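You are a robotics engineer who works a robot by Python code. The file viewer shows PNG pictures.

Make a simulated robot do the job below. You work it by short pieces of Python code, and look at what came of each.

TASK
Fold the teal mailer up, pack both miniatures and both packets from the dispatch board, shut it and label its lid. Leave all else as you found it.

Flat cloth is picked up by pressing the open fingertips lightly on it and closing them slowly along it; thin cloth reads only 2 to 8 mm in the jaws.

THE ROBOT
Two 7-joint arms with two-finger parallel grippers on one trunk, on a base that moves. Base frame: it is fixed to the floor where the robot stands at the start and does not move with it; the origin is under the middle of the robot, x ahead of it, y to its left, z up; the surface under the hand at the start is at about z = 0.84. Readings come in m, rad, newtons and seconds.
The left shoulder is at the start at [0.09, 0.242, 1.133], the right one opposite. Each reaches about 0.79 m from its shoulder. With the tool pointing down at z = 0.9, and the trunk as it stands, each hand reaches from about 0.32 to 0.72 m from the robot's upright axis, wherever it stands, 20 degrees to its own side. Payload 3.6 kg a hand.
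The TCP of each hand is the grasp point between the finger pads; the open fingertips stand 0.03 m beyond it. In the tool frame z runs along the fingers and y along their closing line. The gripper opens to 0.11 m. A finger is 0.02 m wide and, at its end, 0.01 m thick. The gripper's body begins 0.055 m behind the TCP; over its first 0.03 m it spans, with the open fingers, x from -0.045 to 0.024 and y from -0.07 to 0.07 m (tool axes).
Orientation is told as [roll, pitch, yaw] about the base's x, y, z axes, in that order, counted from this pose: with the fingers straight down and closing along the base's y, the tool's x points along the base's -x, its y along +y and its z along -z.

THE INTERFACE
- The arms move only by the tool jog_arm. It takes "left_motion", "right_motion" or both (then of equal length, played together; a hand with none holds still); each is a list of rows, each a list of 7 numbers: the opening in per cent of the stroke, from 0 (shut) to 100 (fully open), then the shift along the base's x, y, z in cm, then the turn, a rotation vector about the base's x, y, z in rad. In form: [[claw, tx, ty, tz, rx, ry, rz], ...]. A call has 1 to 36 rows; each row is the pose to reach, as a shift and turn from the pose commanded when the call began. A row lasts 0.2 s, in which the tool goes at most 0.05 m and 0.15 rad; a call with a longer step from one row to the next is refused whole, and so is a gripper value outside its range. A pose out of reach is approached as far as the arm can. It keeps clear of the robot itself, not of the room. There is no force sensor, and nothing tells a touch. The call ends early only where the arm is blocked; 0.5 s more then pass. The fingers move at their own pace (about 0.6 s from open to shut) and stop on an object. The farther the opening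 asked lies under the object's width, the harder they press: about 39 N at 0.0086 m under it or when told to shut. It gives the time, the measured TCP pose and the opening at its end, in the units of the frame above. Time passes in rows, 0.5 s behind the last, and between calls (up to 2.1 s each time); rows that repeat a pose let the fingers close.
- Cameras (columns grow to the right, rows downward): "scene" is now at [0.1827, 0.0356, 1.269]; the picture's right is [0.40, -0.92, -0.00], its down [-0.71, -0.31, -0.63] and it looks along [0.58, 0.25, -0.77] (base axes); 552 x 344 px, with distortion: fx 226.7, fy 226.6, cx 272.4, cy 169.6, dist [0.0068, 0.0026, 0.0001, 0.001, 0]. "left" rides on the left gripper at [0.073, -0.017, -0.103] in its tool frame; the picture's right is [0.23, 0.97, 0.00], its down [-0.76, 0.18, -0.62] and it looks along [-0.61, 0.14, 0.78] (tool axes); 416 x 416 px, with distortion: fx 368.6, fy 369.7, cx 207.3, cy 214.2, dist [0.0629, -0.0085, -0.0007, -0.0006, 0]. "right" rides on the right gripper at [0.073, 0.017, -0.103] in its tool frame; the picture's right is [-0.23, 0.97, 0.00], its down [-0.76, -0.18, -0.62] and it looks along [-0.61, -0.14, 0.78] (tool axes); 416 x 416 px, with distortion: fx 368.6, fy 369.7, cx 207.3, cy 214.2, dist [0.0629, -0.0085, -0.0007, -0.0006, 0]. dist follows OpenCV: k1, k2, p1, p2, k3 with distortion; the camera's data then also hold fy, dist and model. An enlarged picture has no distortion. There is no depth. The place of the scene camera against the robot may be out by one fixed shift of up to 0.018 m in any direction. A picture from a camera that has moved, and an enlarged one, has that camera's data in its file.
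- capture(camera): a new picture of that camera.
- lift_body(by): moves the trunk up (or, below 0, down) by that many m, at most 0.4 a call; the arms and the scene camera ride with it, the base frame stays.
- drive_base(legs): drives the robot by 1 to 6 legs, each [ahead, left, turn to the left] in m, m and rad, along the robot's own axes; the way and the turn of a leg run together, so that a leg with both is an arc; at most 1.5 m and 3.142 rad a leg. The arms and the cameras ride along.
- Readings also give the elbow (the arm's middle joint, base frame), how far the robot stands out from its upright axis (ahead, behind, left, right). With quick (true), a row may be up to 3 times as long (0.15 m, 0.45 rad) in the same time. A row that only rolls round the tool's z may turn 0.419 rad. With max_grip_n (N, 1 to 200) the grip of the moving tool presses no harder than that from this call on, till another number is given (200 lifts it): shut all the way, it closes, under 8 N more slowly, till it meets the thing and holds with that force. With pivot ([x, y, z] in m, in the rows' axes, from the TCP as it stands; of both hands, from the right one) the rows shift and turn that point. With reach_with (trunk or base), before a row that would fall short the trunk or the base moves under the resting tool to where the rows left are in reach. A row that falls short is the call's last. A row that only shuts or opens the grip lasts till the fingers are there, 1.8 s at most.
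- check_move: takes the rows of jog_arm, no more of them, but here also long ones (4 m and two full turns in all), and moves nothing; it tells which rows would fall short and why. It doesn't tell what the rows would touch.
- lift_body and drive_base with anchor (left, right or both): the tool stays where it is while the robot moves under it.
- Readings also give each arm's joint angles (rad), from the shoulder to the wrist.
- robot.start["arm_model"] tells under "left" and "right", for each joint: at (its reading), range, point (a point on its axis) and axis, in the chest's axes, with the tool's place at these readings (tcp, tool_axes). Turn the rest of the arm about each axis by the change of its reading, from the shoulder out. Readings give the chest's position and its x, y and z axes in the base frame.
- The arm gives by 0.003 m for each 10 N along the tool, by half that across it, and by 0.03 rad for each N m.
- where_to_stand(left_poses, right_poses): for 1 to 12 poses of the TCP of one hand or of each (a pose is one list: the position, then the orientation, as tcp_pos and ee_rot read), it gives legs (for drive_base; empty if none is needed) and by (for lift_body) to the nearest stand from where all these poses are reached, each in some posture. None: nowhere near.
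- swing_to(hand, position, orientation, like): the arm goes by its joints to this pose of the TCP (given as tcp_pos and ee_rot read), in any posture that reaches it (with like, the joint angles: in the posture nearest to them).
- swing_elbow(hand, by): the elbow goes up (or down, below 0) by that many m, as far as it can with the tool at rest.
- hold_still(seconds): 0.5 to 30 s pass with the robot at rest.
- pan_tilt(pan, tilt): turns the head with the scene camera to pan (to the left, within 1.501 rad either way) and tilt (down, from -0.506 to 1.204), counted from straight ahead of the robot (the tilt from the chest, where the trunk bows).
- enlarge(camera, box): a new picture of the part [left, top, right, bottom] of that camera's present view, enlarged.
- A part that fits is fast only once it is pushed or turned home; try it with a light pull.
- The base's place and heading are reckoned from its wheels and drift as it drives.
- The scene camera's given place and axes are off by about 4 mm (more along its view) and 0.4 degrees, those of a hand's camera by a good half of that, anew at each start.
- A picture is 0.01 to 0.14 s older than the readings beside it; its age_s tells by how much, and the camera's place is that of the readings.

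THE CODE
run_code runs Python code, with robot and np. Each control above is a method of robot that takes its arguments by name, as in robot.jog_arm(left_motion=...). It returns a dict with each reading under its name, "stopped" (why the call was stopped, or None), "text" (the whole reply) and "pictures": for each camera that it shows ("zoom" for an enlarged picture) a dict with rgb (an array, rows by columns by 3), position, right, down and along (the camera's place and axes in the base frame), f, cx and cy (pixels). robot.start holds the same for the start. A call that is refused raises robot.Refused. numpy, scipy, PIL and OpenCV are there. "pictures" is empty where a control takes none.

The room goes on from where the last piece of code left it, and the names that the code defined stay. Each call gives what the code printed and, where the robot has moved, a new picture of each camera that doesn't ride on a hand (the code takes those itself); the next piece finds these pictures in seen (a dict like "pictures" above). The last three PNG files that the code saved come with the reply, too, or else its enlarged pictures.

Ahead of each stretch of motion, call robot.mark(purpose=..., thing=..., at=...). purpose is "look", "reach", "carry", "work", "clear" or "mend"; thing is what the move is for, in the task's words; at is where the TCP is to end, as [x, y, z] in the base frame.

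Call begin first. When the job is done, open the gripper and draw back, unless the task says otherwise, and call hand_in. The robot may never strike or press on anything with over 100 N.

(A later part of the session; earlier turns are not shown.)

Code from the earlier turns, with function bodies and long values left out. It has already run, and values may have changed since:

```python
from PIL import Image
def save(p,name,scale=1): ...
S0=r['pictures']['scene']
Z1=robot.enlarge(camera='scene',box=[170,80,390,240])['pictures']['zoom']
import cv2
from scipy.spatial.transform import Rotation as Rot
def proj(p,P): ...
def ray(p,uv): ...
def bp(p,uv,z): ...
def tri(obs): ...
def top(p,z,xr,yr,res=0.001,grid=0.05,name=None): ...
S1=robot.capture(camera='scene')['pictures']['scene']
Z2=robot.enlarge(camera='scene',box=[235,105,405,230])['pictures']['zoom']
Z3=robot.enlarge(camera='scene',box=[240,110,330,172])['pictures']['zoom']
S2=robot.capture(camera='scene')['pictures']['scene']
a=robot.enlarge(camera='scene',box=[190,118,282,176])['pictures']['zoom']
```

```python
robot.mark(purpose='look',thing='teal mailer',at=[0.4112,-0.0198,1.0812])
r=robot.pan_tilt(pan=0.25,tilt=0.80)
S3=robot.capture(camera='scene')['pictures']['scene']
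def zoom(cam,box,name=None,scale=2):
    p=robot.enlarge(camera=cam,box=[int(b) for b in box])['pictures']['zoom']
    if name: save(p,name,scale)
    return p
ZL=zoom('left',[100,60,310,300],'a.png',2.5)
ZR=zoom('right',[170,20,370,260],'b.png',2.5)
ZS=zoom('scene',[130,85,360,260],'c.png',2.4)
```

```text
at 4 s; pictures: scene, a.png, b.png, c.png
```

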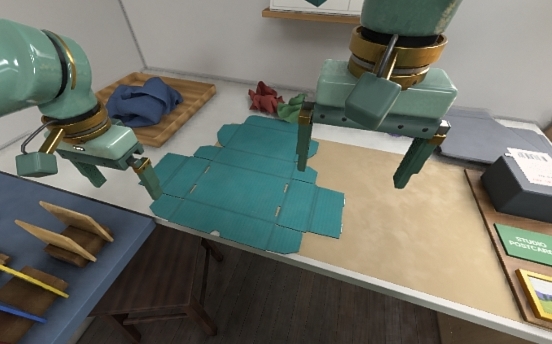

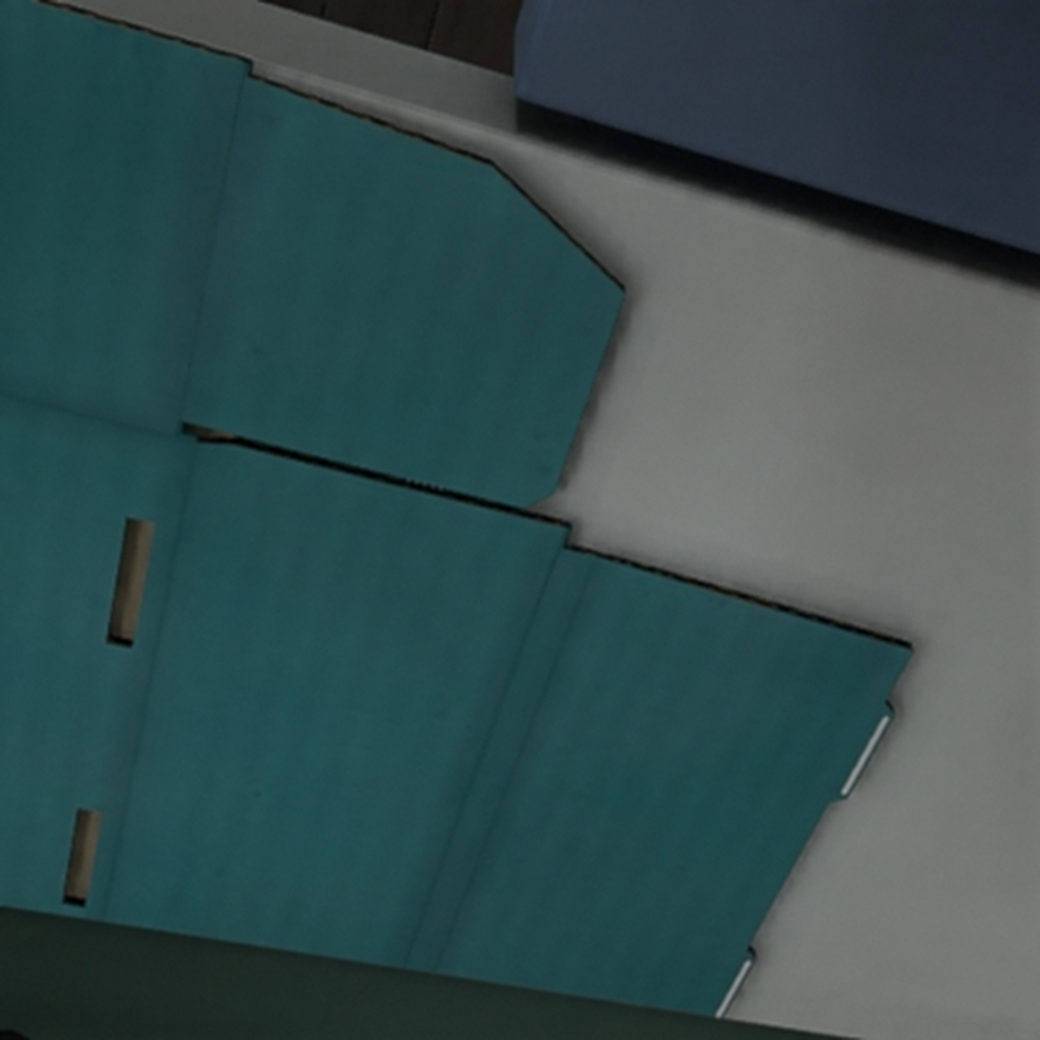

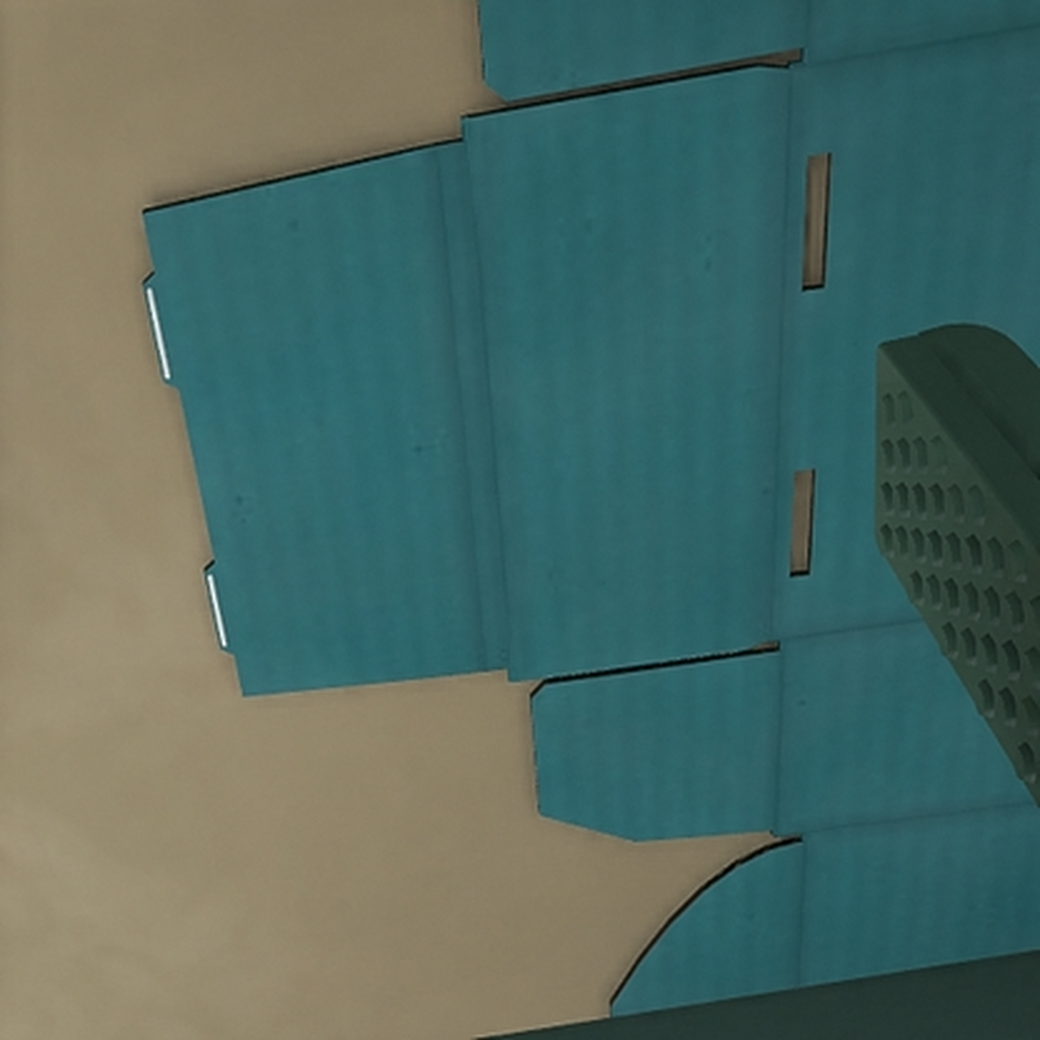

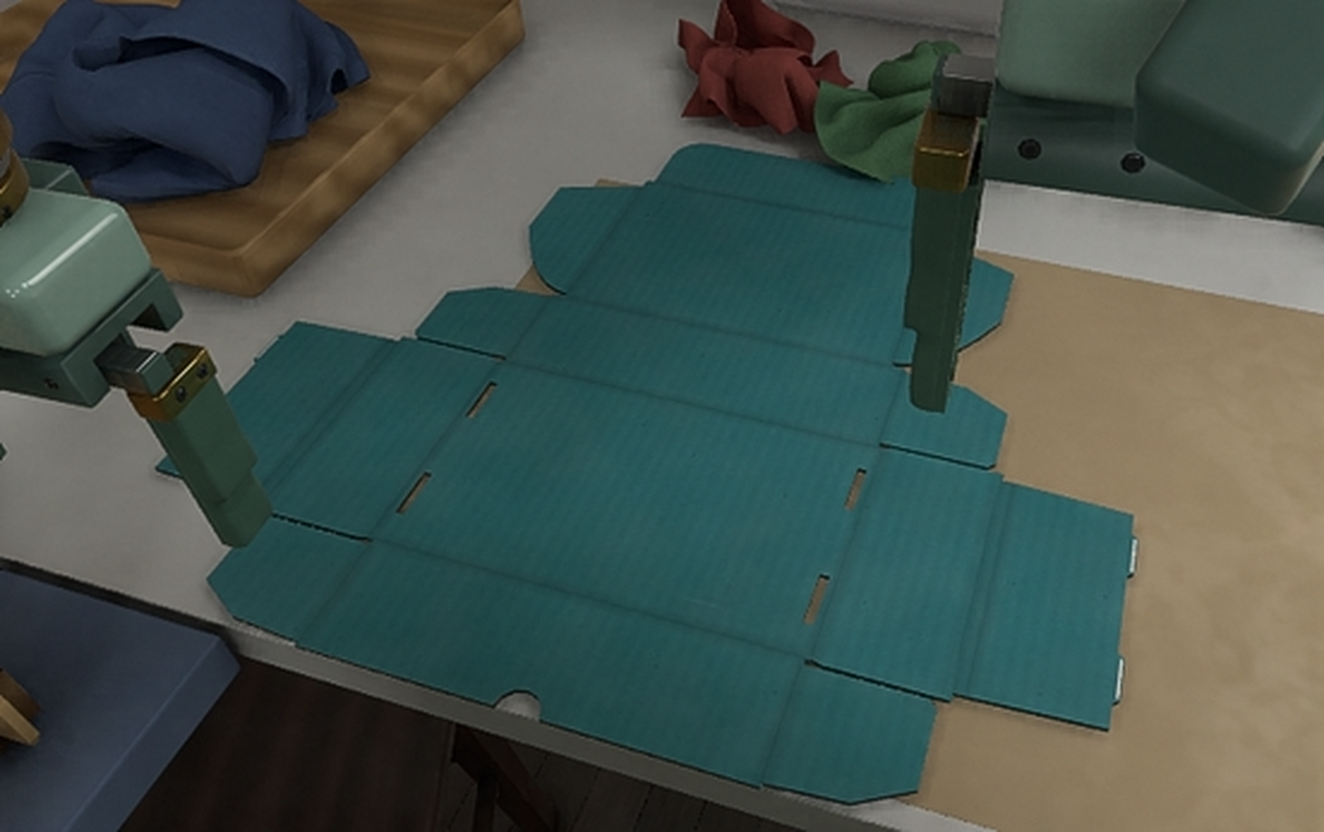

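```python
from scipy.optimize import least_squares
def px(uv,s): return (np.array(uv,float)+0.5)/s-0.5
obs={
'Ln':[('L',(131,582)),('S',(414,493))],
'Lf':[('L',(82,857)),('S',(482,400))],
'Rn':[('R',(817,222)),('S',(817,600))],
'Rf':[('R',(803,523)),('S',(856,489))],
'Rin':[('R',(144,212)),('S',(1109,727))],
'Rif':[('R',(243,696)),('S',(1133,515))],
'Lin':[('L',(912,648)),('S',(156,467))],
'Le1':[('L',(625,291)),('S',(208,579))],
'Le2':[('L',(492,164)),('S',(236,617))],
'Re1':[('R',(539,814)),('S',(1007,413))],
'Ron':[('R',(461,118)),('S',(951,698))],
'Rof':[('R',(509,682)),('S',(1003,476))],
}
cams={'L':(ZL,2.5),'R':(ZR,2.5),'S':(ZS,2.4)}
def adj(p,dt,dr):
    q=dict(p); R=Rot.from_rotvec(dr)
    q['position']=np.asarray(p['position'])+dt
    for k in('right','down','along'): q[k]=R.apply(p[k])
    return q
names=list(obs)
def res(x,verbose=False):
    z=x[0]; C={}
    out=[]
    for i,c in enumerate('LRS'):
        dt=x[1+6*i:4+6*i];dr=x[4+6*i:7+6*i]; C[c]=adj(cams[c][0],dt,dr)
        out+=list(dt/(0.010 if c=='S' else 0.0015))+list(dr/(0.005 if c=='S' else 0.003))
    for j,n in enumerate(names):
        P=np.array([x[19+2*j],x[20+2*j],z])
        for c,uv in obs[n]:
            e=proj(C[c],P)-px(uv,cams[c][1]); out+=list(e/0.6)
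    P={n:np.array([x[19+2*j],x[20+2*j]]) for j,n in enumerate(names)}
    a=P['Lf']-P['Ln'];b=P['Rf']-P['Rn'];c=P['Ln']-P['Rn']
    out+=list((a-b)/0.0003)+[a@c/np.linalg.norm(c)/0.0003]
    return np.array(out)
x0=np.concatenate([[0.845],np.zeros(18)]+[bp(cams[obs[n][0][0]][0],[px(obs[n][0][1],2.5)],0.845)[0,:2] for n in names])
s=least_squares(res,x0); x=s.x
cov=np.linalg.inv(s.jac.T@s.jac)
print('z',x[0],np.sqrt(cov[0,0]),s.cost); print(np.round(x[1:19].reshape(3,6),4))
for j,n in enumerate(names): print(n,np.round(x[19+2*j:21+2*j],4))
SADJ=(x[13:16].copy(),x[16:19].copy()); ZT=x[0]
top(adj(ZS,*SADJ),ZT,(0.35,0.85),(-0.1,0.48),res=0.0005,name='t.png')
```

```text
z 0.8482434150986518 0.0025540165037234385 7.583399646947618
[[-0.0009 -0.0003 -0.0008  0.0006  0.0024  0.0001]
 [ 0.0008  0.0001  0.001   0.0002 -0.0016  0.0005]
 [ 0.0017  0.0067 -0.0083  0.0001 -0.0014 -0.0049]]
Ln [0.484  0.2981]
Lf [0.553  0.2939]
Rn [0.471 0.087]
Rf [0.5399 0.0829]
Rin [ 0.4383 -0.0459]
Rif [ 0.5569 -0.053 ]
Lin [0.4671 0.4342]
Le1 [0.4128 0.3666]
Le2 [0.3981 0.3428]
Re1 [0.6106 0.0142]
Ron [0.4351 0.0195]
Rof [0.5675 0.0117]
at 4 s; pictures: t.png
```

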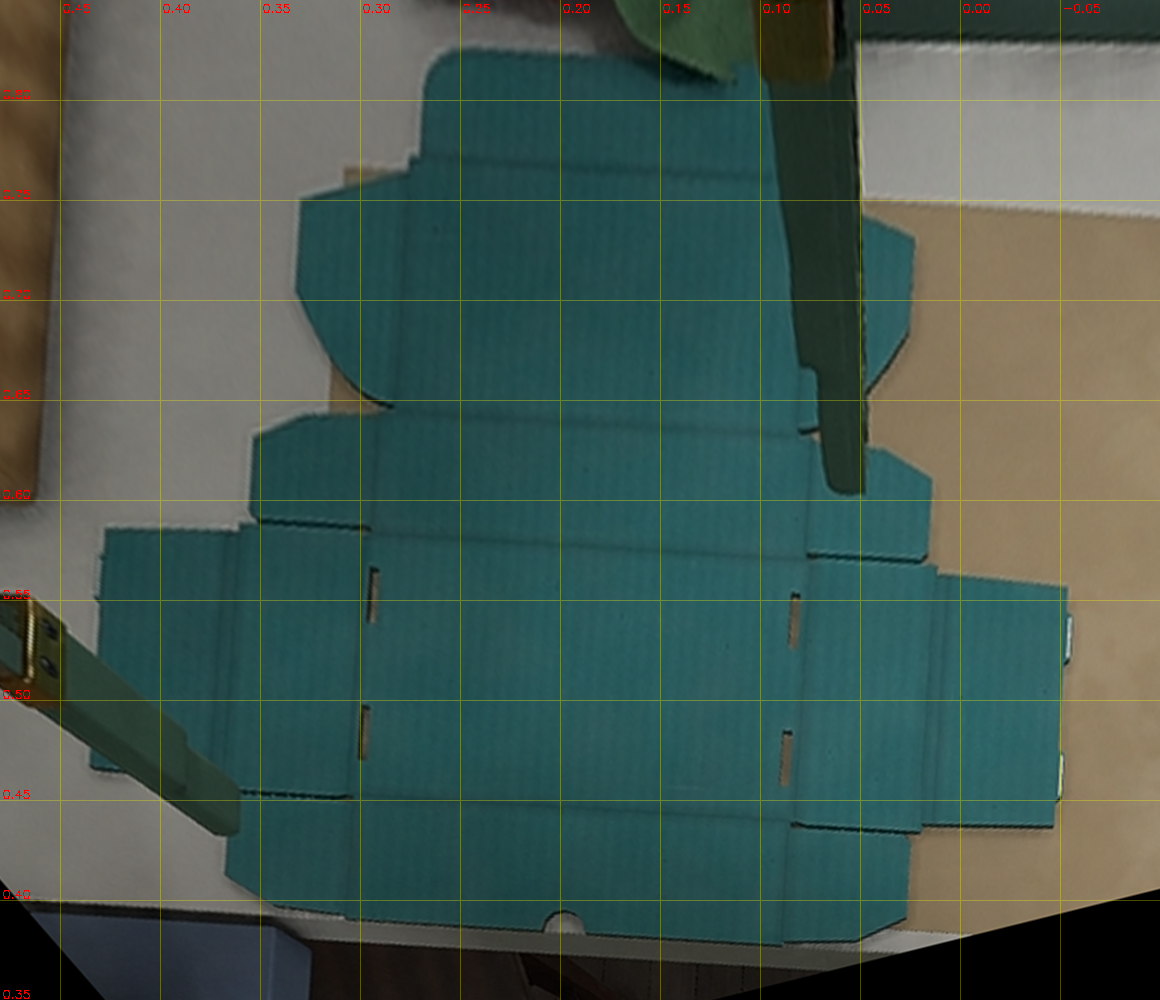

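```python
def rect(p,O,ex,ey,xr,yr,res=0.0005,grid=0.01,name=None,lab=0.05):
    # image: up = +ex, left = +ey
    O=np.array(O,float);ex=np.array(ex,float);ey=np.array(ey,float)
    xs=np.arange(xr[1],xr[0],-res); ys=np.arange(yr[1],yr[0],-res)
    X,Y=np.meshgrid(xs,ys,indexing='ij'); P=O+X[...,None]*ex+Y[...,None]*ey
    uv=proj(p,P).astype(np.float32)
    im=cv2.remap(p['rgb'],uv[...,0],uv[...,1],cv2.INTER_CUBIC).copy()
    im=np.clip(255*(im/255.)**0.7,0,255).astype(np.uint8)
    if grid:
        ov=im.copy()
        for x in np.arange(np.ceil(xr[0]/grid)*grid,xr[1],grid):
            r=int(round((xr[1]-x)/res)); big=abs(x/lab-round(x/lab))<1e-3
            cv2.line(ov,(0,r),(im.shape[1] if big else 12,r),(255,255,0),1)
            if big:
                for I in(im,ov): cv2.putText(I,f'{x:.2f}',(2,r-2),0,0.4,(255,0,0),1)
        for y in np.arange(np.ceil(yr[0]/grid)*grid,yr[1],grid):
            c=int(round((yr[1]-y)/res)); big=abs(y/lab-round(y/lab))<1e-3
            cv2.line(ov,(c,0),(c,im.shape[0] if big else 12),(255,255,0),1)
            if big:
                for I in(im,ov): cv2.putText(I,f'{y:.2f}',(c+2,22),0,0.4,(255,0,0),1)
        im=cv2.addWeighted(im,0.7,ov,0.3,0)
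    if name: Image.fromarray(im).save(name)
    return im
yaw=-0.0608; ex=[np.cos(yaw),np.sin(yaw),0]; ey=[-np.sin(yaw),np.cos(yaw),0]; O=[0.512,0.1905,ZT]
rect(adj(Z1,*SADJ),O,ex,ey,(-0.15,0.33),(-0.26,0.26),res=0.0004,name='a.png')
rect(adj(ZR,x[7:10],x[10:13]),O,ex,ey,(-0.1,0.18),(-0.26,-0.08),res=0.00025,name='b.png')
rect(adj(ZL,x[1:4],x[4:7]),O,ex,ey,(-0.15,0.07),(0.06,0.26),res=0.00025,name='c.png')
```

```text
at 4 s; pictures: a.png, b.png, c.png
```

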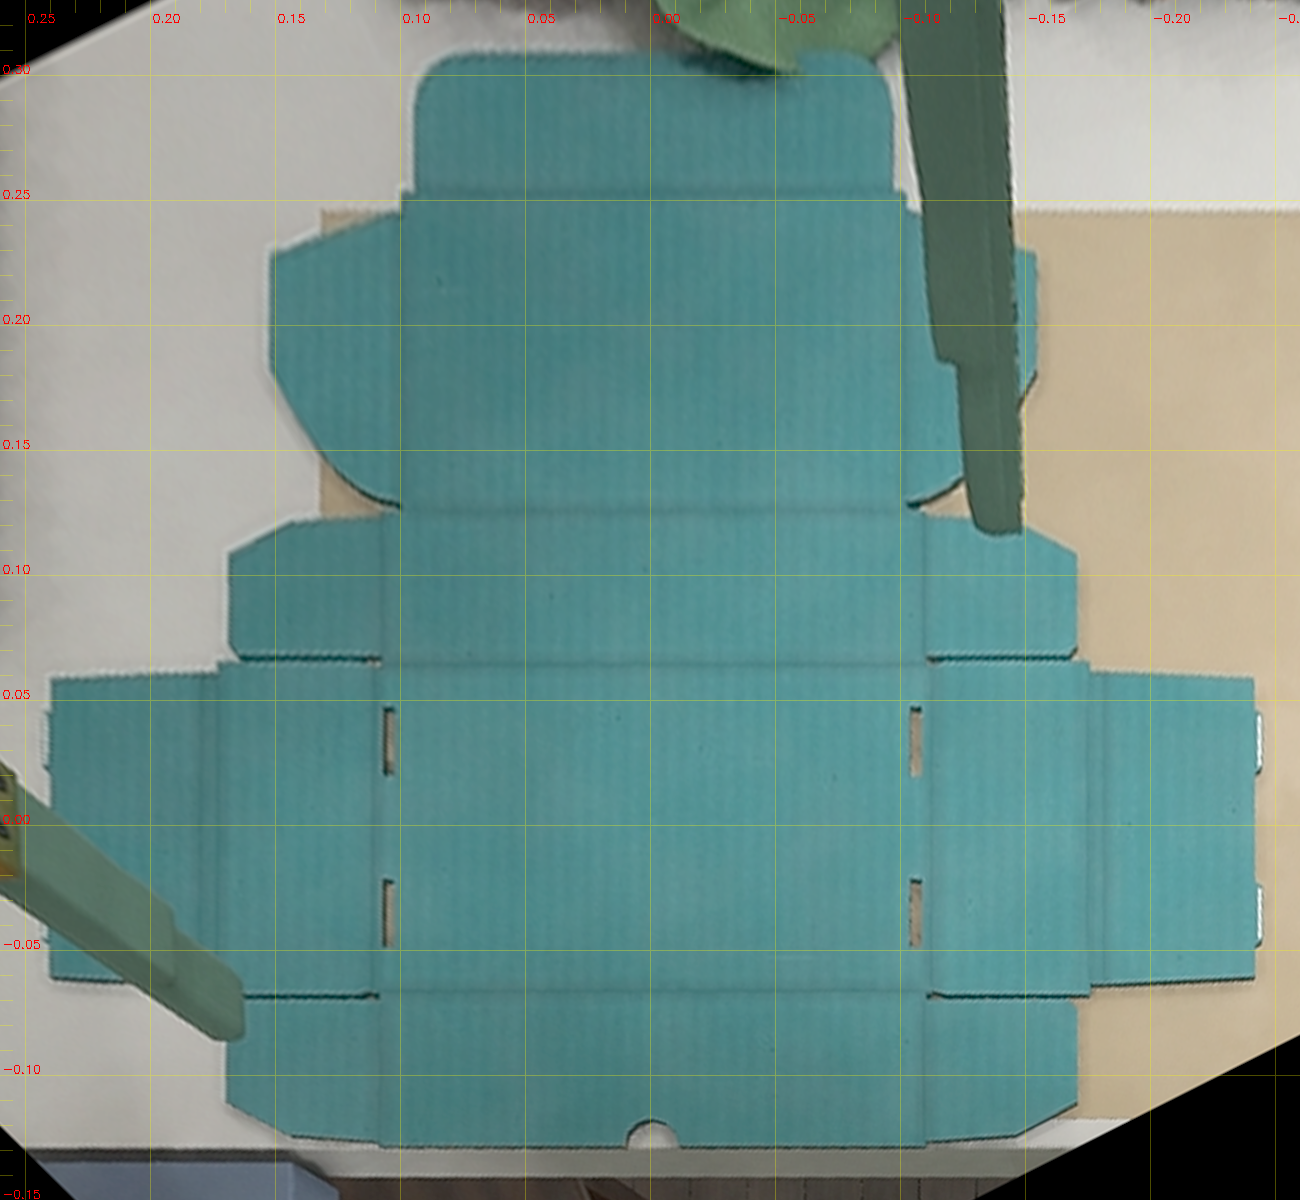

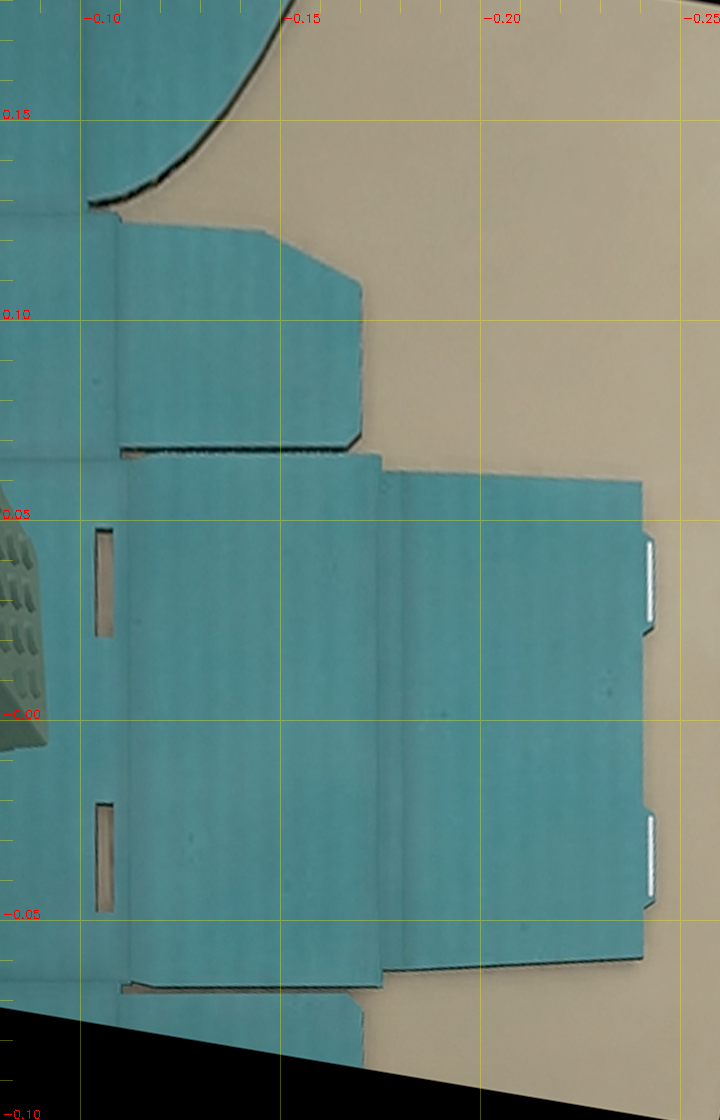

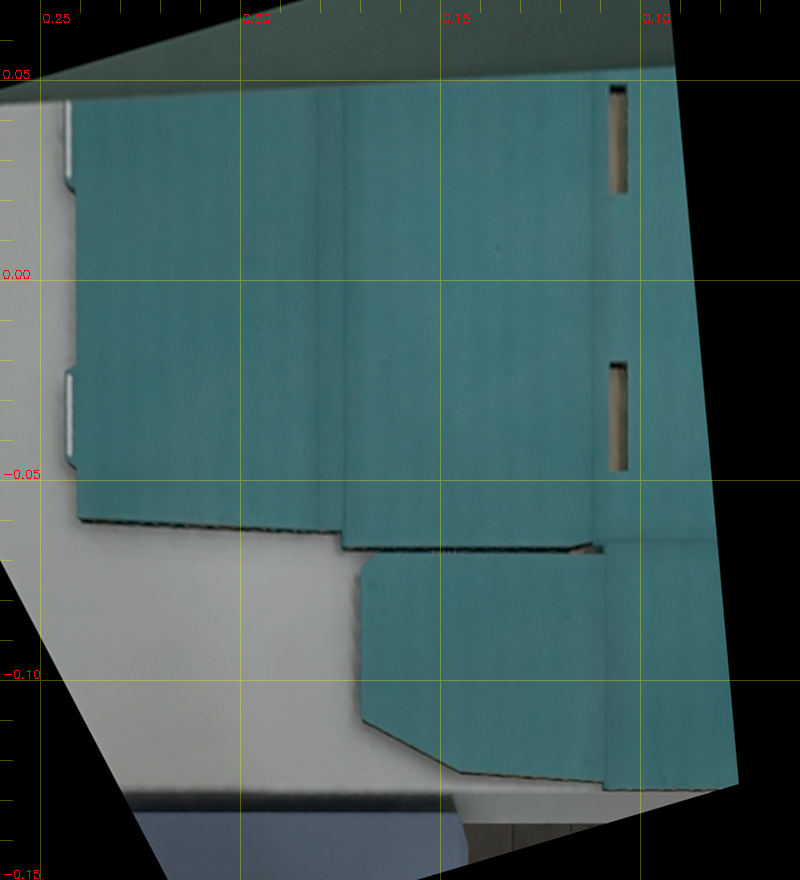

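```python
from scipy.spatial.transform import Slerp
R0m=np.diag([-1.,1,-1])
def E(roll=0,pitch=0,yaw=0): return Rot.from_euler('xyz',[roll,pitch,yaw])
D=np.pi/180
last=robot.start
cmd={h:dict(p=np.array(last[h+'_tcp_pos']),q=E(*last[h+'_ee_rot']),o=100.) for h in('left','right')}
def show(r):
    for h in('left','right'):
        p=np.array(r[h+'_tcp_pos']); q=E(*r[h+'_ee_rot'])
        print(h,p,'rot',np.round(np.array(r[h+'_ee_rot'])/D,1),'open',r[h+'_opening'],'| err mm',np.round((p-cmd[h]['p'])*1000,1),'deg',np.round((q*cmd[h]['q'].inv()).as_rotvec()/D,1),'J',np.round(r[h+'_joint angles'],2))
    print('t',r['time_s'],'stopped',r['stopped'],'base',r['robot x, y, heading'],'chest',r['chest position'])
def path(h,wps,v=0.035,w=0.12,start=None,ease=True,smooth=0,n=None):
    """wps: list of (p,q,o) (None keeps). constant-pace polyline, eased; returns list of (p,q,o)"""
    s=start or (cmd[h]['p'],cmd[h]['q'],cmd[h]['o'])
    K=[s]
    for p,q,o in wps:
        K.append((K[-1][0] if p is None else np.array(p,float),K[-1][1] if q is None else q,K[-1][2] if o is None else float(o)))
    T=[0]
    for a,b in zip(K[:-1],K[1:]):
        T.append(T[-1]+max(np.linalg.norm(b[0]-a[0])/v,(b[1]*a[1].inv()).magnitude()/w,abs(b[2]-a[2])/35,1e-3))
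    T=np.array(T); N=n or max(1,int(np.ceil(T[-1]+(1.2 if ease else 0))))
    u=np.arange(1,N+1)/N
    if ease and N>2:
        e=min(0.45,1.2/N); vm=1/(1-e)
        u=np.where(u<e,vm*u*u/(2*e),np.where(u>1-e,1-vm*(1-u)**2/(2*e),vm*(u-e/2)))
    t=np.clip(u*T[-1],0,T[-1])
    sl=Slerp(T,Rot.concatenate([k[1] for k in K])); PP=np.array([k[0] for k in K])
    def pos(tt): return np.array([np.interp(tt,T,PP[:,i]) for i in range(3)])
    out=[]
    for tt in t:
        if smooth:
            hw=min(smooth,tt,T[-1]-tt); p=np.mean([pos(tt+d) for d in np.linspace(-hw,hw,9)],0)
        else: p=pos(tt)
        out.append((p,sl(tt),float(np.interp(tt,T,[k[2] for k in K]))))
    return out
def rows(h,seq):
    c=cmd[h]
    return [[float(np.clip(o,0,100))]+list(map(float,(p-c['p'])*100))+list(map(float,(q*c['q'].inv()).as_rotvec())) for p,q,o in seq]
def _kw(left,right):
    n=max(len(left or []),len(right or [])); kw={}
    for h,s in(('left',left),('right',right)):
        if s: kw[h+'_motion']=rows(h,list(s)+[s[-1]]*(n-len(s)))
    return kw
def chk(left=None,right=None):
    n=max(len(left or []),len(right or [])); 
    if n>36:
        idx=np.unique(np.linspace(0,n-1,36).round().astype(int))
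        left=left and [left[min(i,len(left)-1)] for i in idx]; right=right and [right[min(i,len(right)-1)] for i in idx]
    r=robot.check_move(**_kw(left,right)); print(r['text']); return r
def go(left=None,right=None,quiet=False,**k):
    global last
    n=max(len(left or []),len(right or []))
    pad=lambda s: s and list(s)+[s[-1]]*(n-len(s))
    left,right=pad(left),pad(right)
    nch=int(np.ceil(n/36)); sz=int(np.ceil(n/nch))
    for i in range(0,n,sz):
        l=left and left[i:i+sz]; r_=right and right[i:i+sz]
        r=robot.jog_arm(**_kw(l,r_),**k); last=r
        for h,s in(('left',l),('right',r_)):
            if s: cmd[h]=dict(p=np.array(s[-1][0]),q=s[-1][1],o=s[-1][2])
        if r['stopped']:
            print(r['text']); break
    if not quiet: show(r)
    return r
def sync(h):
    cmd[h]['p']=np.array(last[h+'_tcp_pos']); cmd[h]['q']=E(*last[h+'_ee_rot'])
def cap(c,name=None,scale=2):
    p=robot.capture(camera=c)['pictures'][c]
    if name: save(p,name,scale)
    return p
class Box: pass
B=Box(); B.c=np.array([0.512,0.1905]); B.yaw=-0.0608; B.z=0.846
def W(a,b,h=0):
    c,s=np.cos(B.yaw),np.sin(B.yaw); return np.array([B.c[0]+c*a-s*b,B.c[1]+s*a+c*b,B.z+h])
def Wi(P):
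    c,s=np.cos(B.yaw),np.sin(B.yaw); d=np.asarray(P)-np.array([*B.c,B.z]); return np.stack([c*d[...,0]+s*d[...,1],-s*d[...,0]+c*d[...,1],d[...,2]],-1)
def Q(roll=0,pitch=0,yaw=0):
    """hand turn in the box frame: first yaw about its own axis, then lean (deg)"""
    return E(0,0,B.yaw)*E(roll*D,pitch*D,0)*E(0,0,yaw*D)
s=path('right',[(W(0.02,-0.06,0.065),Q(),55)])
print(len(s)); chk(right=s)
print(robot.where_to_stand(right_poses=[[0.785,-0.03,0.876,0,0,1.57]])['text'])
print(robot.where_to_stand(right_poses=[[0.67,-0.14,0.876,0,0,0]])['text'])
```

```text
9
every row is in reach
legs: [[0.225, 0.0, 0.0], [0.0, 0.0, 0.262]]
by: 0.0
legs: [[0.075, 0.0, 0.0]]
by: -0.1
at 4 s; pictures: scene
```

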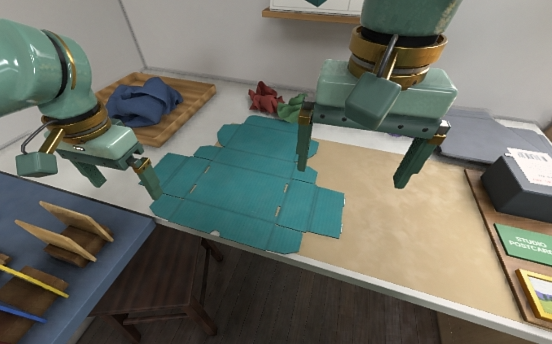

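```python
robot.mark(purpose='reach',thing='teal mailer',at=list(W(0.02,-0.06,0.03)))
r=go(right=path('right',[(W(0.02,-0.06,0.055),Q(),55)]))
R1=cap('right','r.png',2.5)
```

```text
left [0.3851 0.3469 0.9723] rot [0.  0.1 0.1] open 0.1103 | err mm [0.  0.  0.1] deg [0. 0. 0.] J [ 1.17  1.33 -0.8   2.25  2.4  -2.26  1.68]
right [0.5254 0.1298 0.899 ] rot [ 0.1  0.1 -3.3] open 0.0606 | err mm [-2.9  0.4 -2. ] deg [0.1 0.1 0.2] J [ 1.82 -0.34 -1.88  0.81 -1.79  1.64 -2.46]
t 7.0 stopped None base [0.0005, -0.0006, 0.002] chest [0.0713, 0.0007, 1.1368]
at 7 s; pictures: scene, r.png
```

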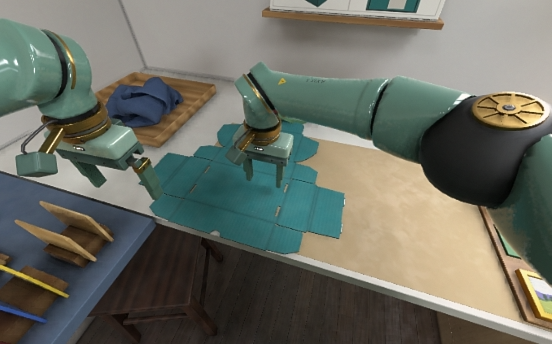

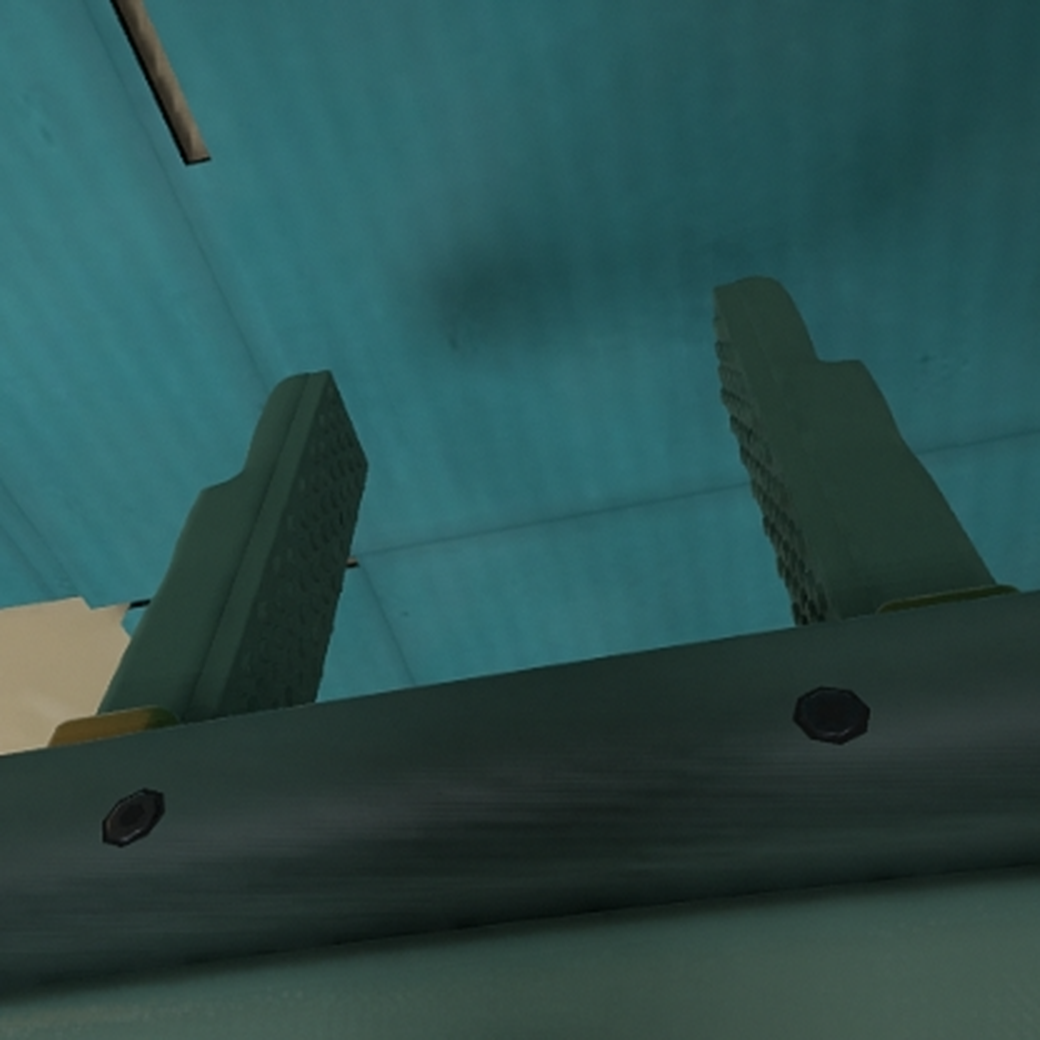

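```python
print(tri([(R1,px((187,165),2.5)),(ZR,px((803,291),2.5))]))
print(tri([(R1,px((211,160),2.5)),(ZR,px((825,289),2.5))]))
print(tri([(R1,px((358,565),2.5)),(ZR,px((779,649),2.5))]))
print(R1['position'],R1['age_s'])
r=robot.capture(camera='right'); print(r['text'])
```

```text
(array([0.48706072, 0.08505559, 0.8408558 ]), [array([-0.1, -1.9]), array([-0.3,  1.4])])
(array([0.48738654, 0.08948877, 0.84138837]), [array([-0.1, -1.7]), array([-0.3,  1.3])])
(array([0.57662096, 0.07782802, 0.84104708]), [array([-0.3, -1.1]), array([0.2, 1. ])])
[0.4563 0.1526 1.0035] 0.091
taken
at 7 s; pictures: none, as the robot has not moved
```

```python
B.z=0.842
p=cmd['right']['p'].copy(); p[2]=0.869
r=go(right=path('right',[(p,None,None)],v=0.012))
def tcp_now(h):
    p=cap(h); Rm=np.stack([p['right'],p['down'],p['along']],1)
    return p['position']
print(tcp_now('right')-[0,0,0.103])
```

```text
left [0.3826 0.3474 0.9728] rot [0.  0.1 0.1] open 0.1103 | err mm [-2.5  0.5  0.6] deg [0. 0. 0.] J [ 1.17  1.33 -0.8   2.25  2.4  -2.26  1.68]
right [0.5278 0.1294 0.8732] rot [ 0.1  0.  -3.3] open 0.0605 | err mm [-0.5  0.   4.2] deg [ 0.1 -0.   0.2] J [ 1.76 -0.35 -1.9   0.77 -1.8   1.6  -2.46]
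t 8.0 stopped None base [0.0005, -0.0006, 0.002] chest [0.0704, -0.0002, 1.1377]
[0.457  0.1518 0.873 ]
at 8 s; pictures: scene
```

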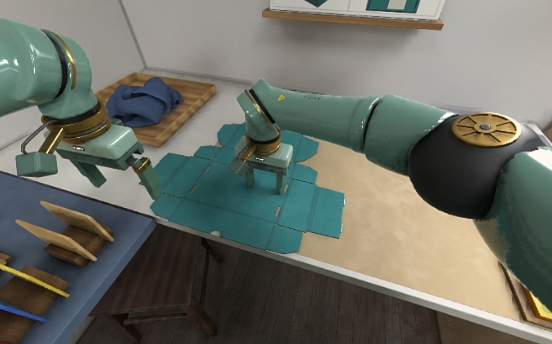

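```python
B.z=0.8432
h=0.8697-B.z
sr=path('right',[(W(0.016,-0.097,h),None,None),(W(-0.01,-0.14,h),None,None),(W(-0.01,-0.25,h),None,None)],v=0.02,smooth=0.8)
Bc_new=W(-0.03,-0.19)[:2]
old=B.c.copy(); B.c=Bc_new
sl=path('left',[(W(-0.112,0.08,0.085),Q(yaw=-90),50)],n=len(sr)+2)
print(len(sr),len(sl)); c=chk(sl,sr)
```

```text
12 14
every row is in reach
at 8 s; pictures: scene
```

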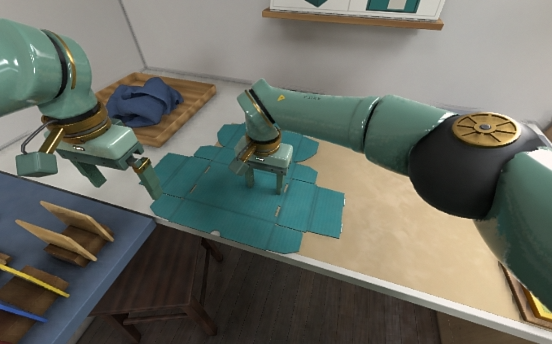

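```python
robot.mark(purpose='carry',thing='teal mailer',at=list(sr[-1][0]))
r=go(sl,sr)
L1=cap('left','l.png',2); R1=cap('right','r.png',2)
ZS=zoom('scene',[200,90,460,290],'s.png',2.4)
```

```text
left [0.3625 0.0877 0.9292] rot [ -0.2   0.1 -93.8] open 0.0553 | err mm [-1.1 -1.6  1. ] deg [ 0.1  0.2 -0.3] J [ 1.4   0.49 -1.25  2.24  2.31 -2.4   0.95]
right [ 0.4862 -0.0556  0.8733] rot [ 0.2  0.  -3.3] open 0.06 | err mm [-0.6  2.8  3.6] deg [ 0.2 -0.   0.2] J [ 1.87  0.33 -1.92  1.69 -1.93  1.47 -2.17]
t 11.5 stopped None base [0.0005, -0.0006, 0.002] chest [0.0708, 0.0006, 1.1364]
at 12 s; pictures: scene, l.png, r.png, s.png
```

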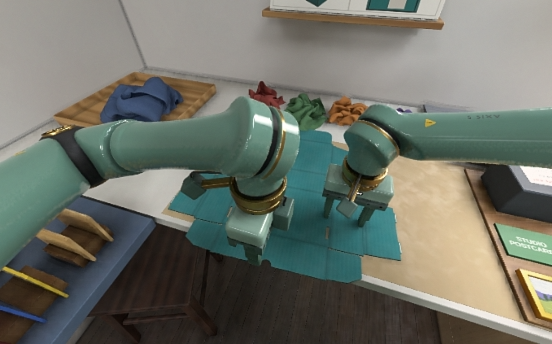

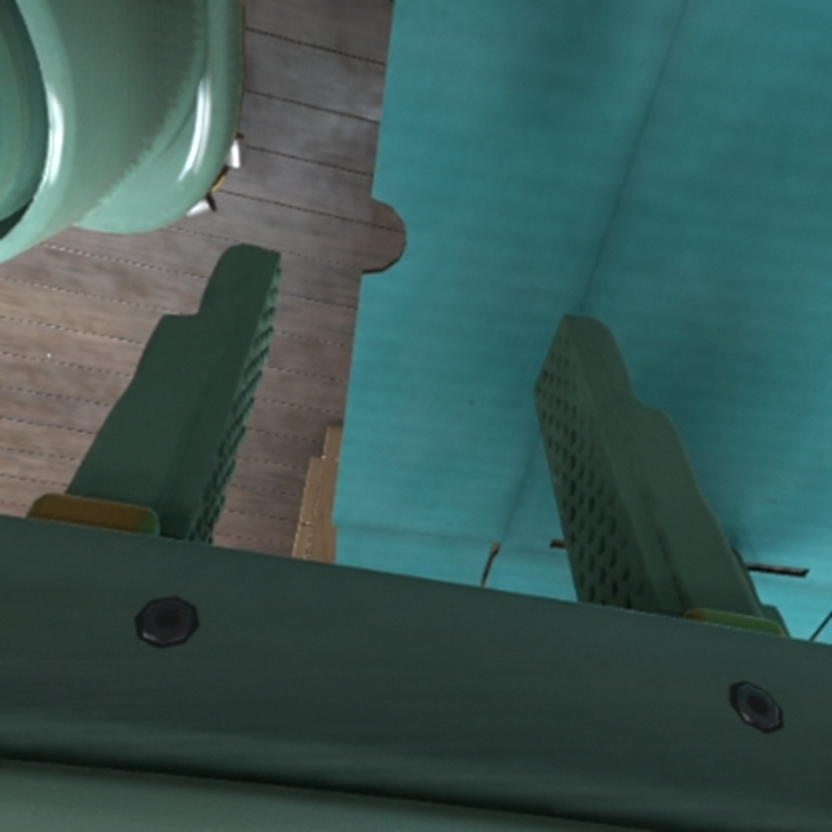

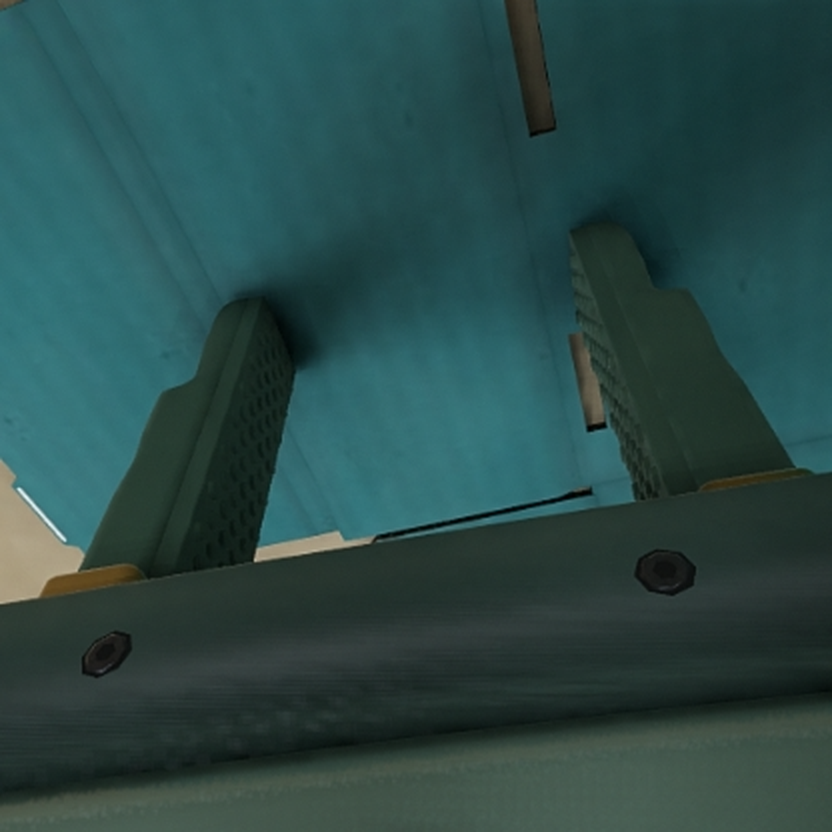

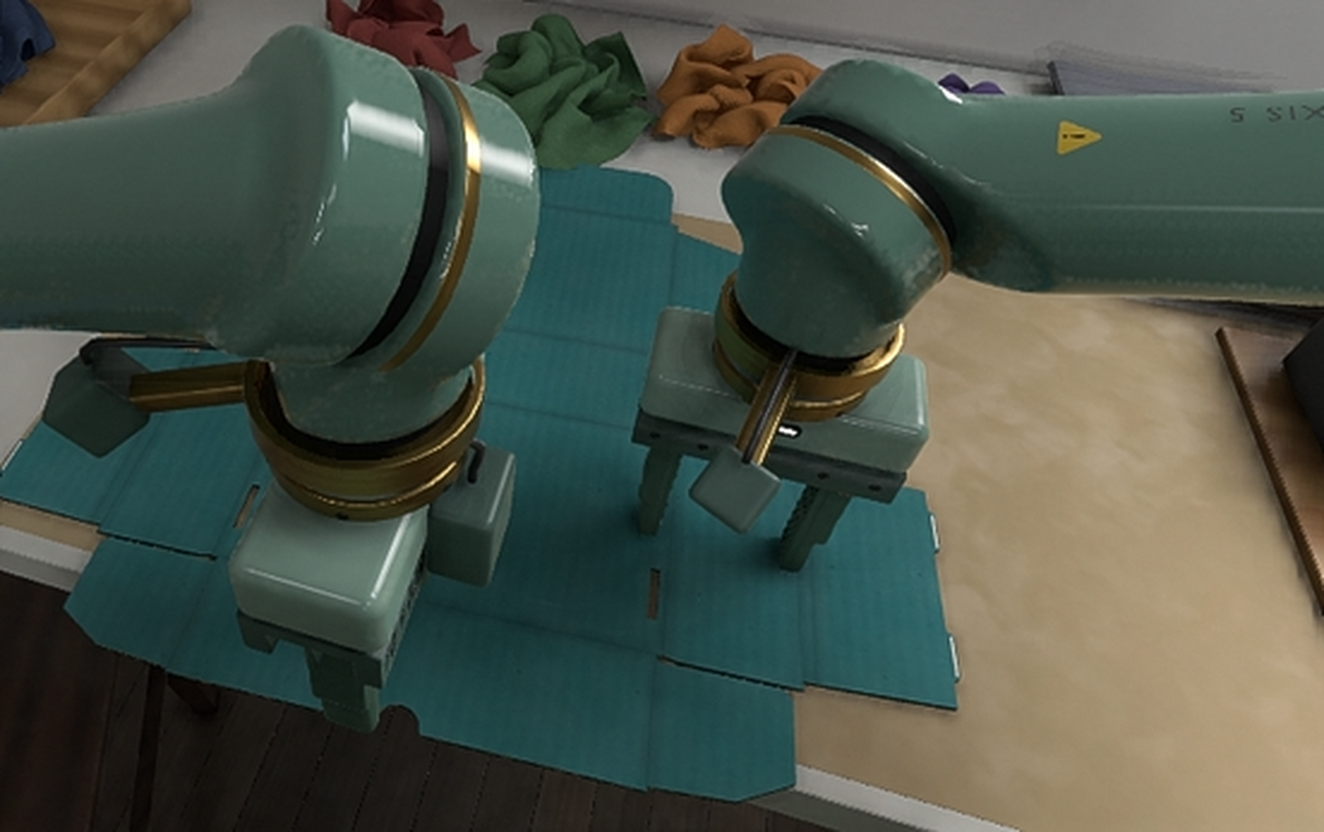

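```python
def res2(x):
    return np.concatenate([res(x),[(x[0]-0.8432)/0.0003]])
s=least_squares(res2,x); x2=s.x
print('z',x2[0],s.cost); print(np.round(x2[1:19].reshape(3,6),4))
PP={n:x2[19+2*j:21+2*j] for j,n in enumerate(names)}
print('slot sep',np.linalg.norm(PP['Ln']-PP['Rn']),np.linalg.norm(PP['Ln']-PP['Lf']),'total',np.linalg.norm(PP['Lin']-PP['Rin']))
SADJ=(x2[13:16].copy(),x2[16:19].copy())
def sadj(p): return adj(p,*SADJ)
top(sadj(ZS),0.8432,(0.30,0.95),(-0.25,0.40),res=0.0006,name='t.png')
top(sadj(Z1),0.8432,(0.30,0.95),(-0.25,0.40),res=0.0006,name='t0.png')
top(R1,0.8432,(0.40,0.6),(-0.16,0.06),res=0.0003,grid=0.02,name='tr.png')
```

```text
z 0.8432676106952062 9.487062110002647
[[-0.001   0.001  -0.0021  0.0019  0.0037  0.0007]
 [ 0.001  -0.0011  0.0006 -0.0016 -0.0015 -0.0001]
 [ 0.0001  0.0053 -0.0085 -0.0003 -0.0021 -0.005 ]]
slot sep 0.2135646017819626 0.07001477576307358 total 0.48687736701747597
at 12 s; pictures: t.png, t0.png, tr.png
```

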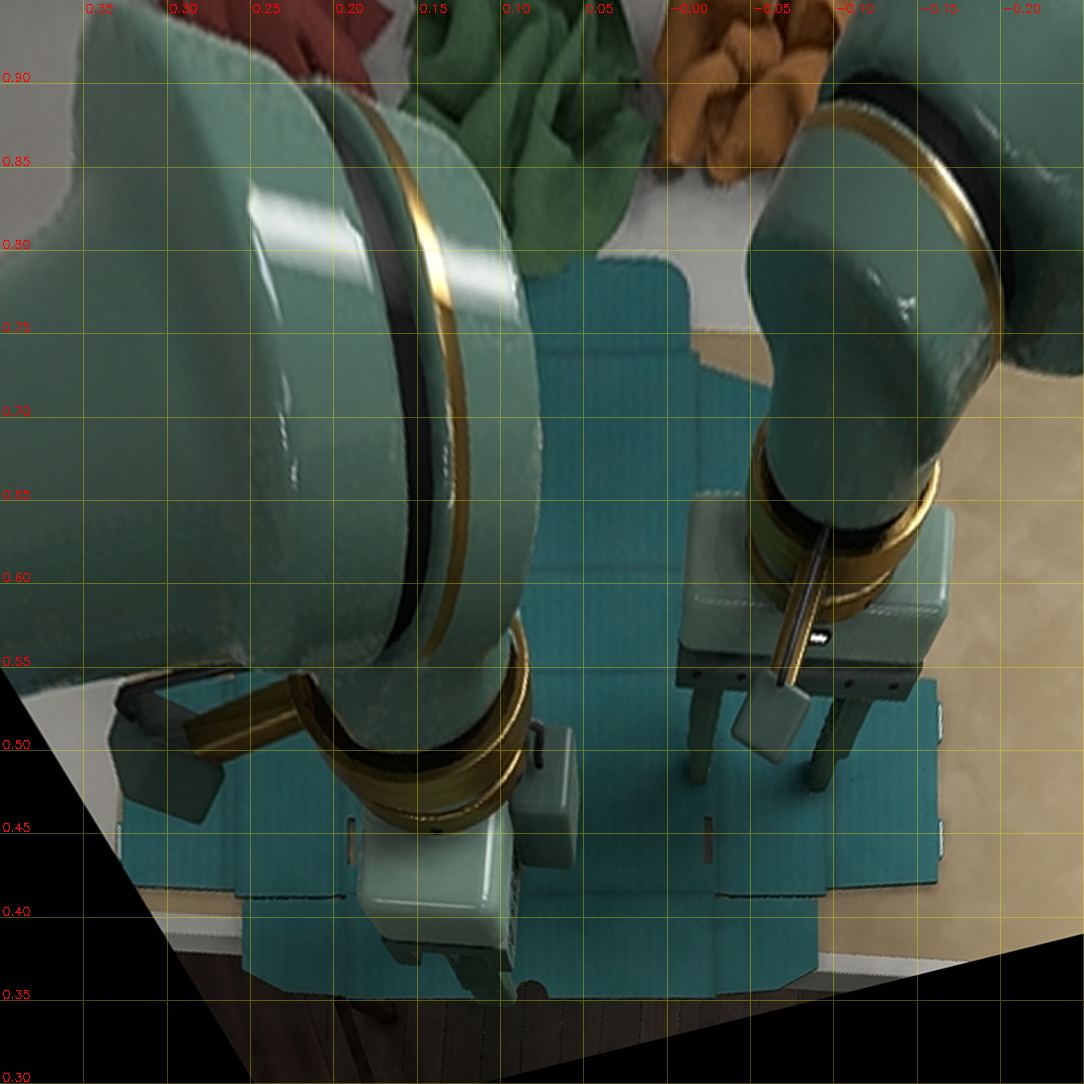

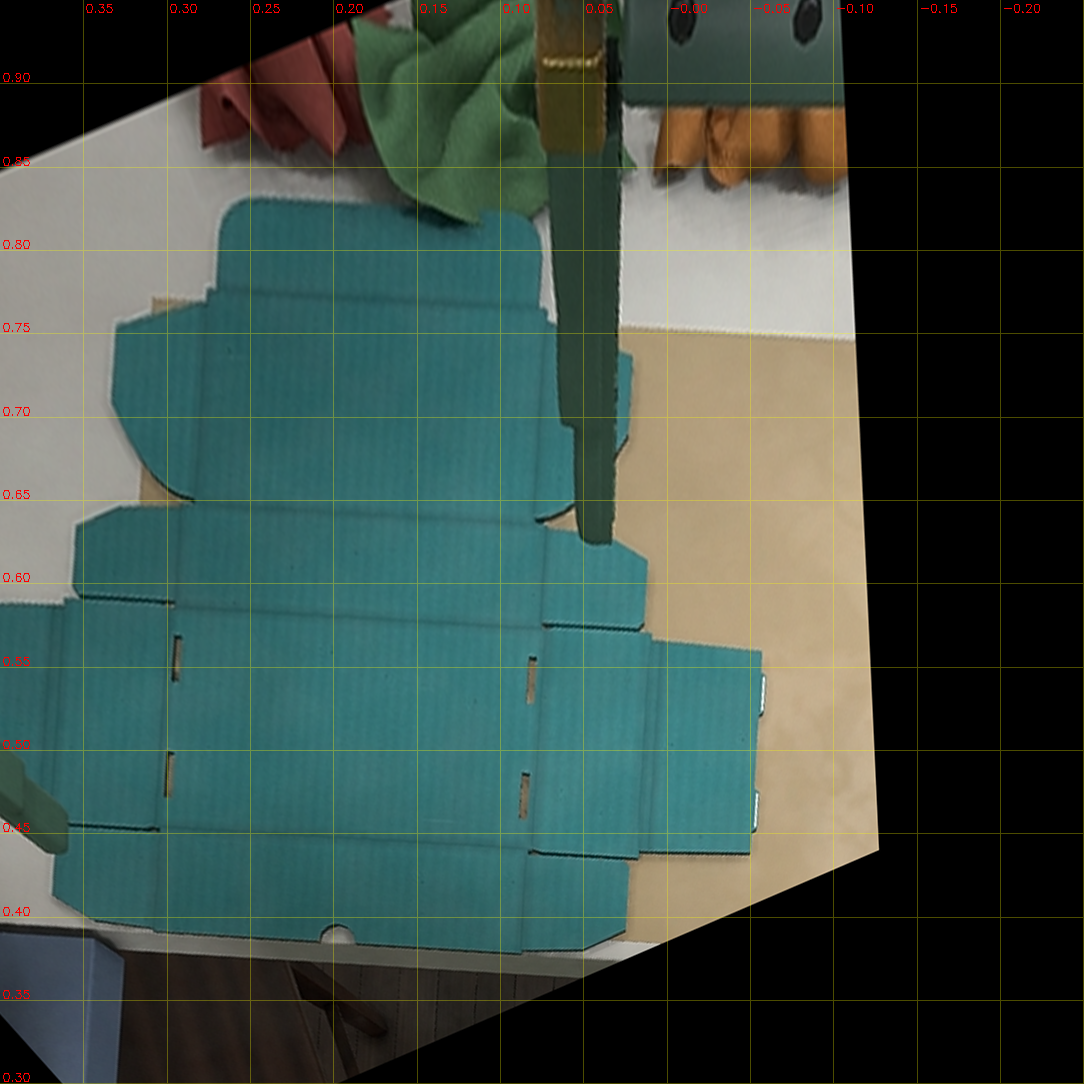

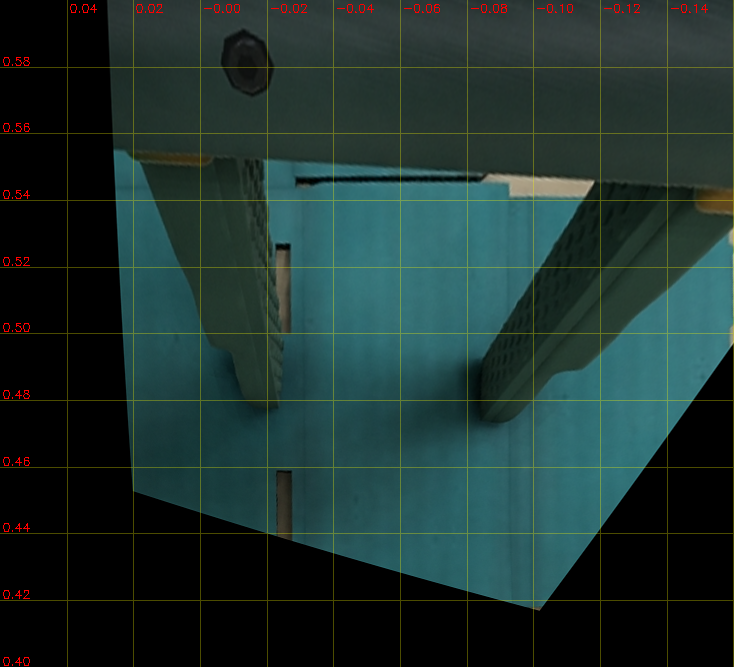

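```python
Zc=zoom('scene',[240,72,380,140],'a.png',2.2)
def rewarp(src,dst,P_z=0.86):
    H,Wd=dst['rgb'].shape[:2]; u,v=np.meshgrid(np.arange(Wd),np.arange(H))
    d=ray(dst,np.stack([u.ravel(),v.ravel()],1)); o=np.asarray(dst['position']); t=np.where(d[:,2]<-0.1,(P_z-o[2])/d[:,2],1.0)
    uv=proj(src,o+d*t[:,None]).reshape(H,Wd,2).astype(np.float32)
    return cv2.remap(src['rgb'],uv[...,0],uv[...,1],cv2.INTER_CUBIC)
ims=[Zc['rgb'],rewarp(S3,Zc),rewarp(S0,Zc),rewarp(S2,Zc),rewarp(Z1,Zc),rewarp(S1,Zc)]
im=np.concatenate([np.concatenate(ims[0:2],1),np.concatenate(ims[2:4],1),np.concatenate(ims[4:6],1)],0)
Image.fromarray(im).resize((int(im.shape[1]*1.3),int(im.shape[0]*1.3))).save('b.png')
```

```text
at 12 s; pictures: a.png, b.png
```

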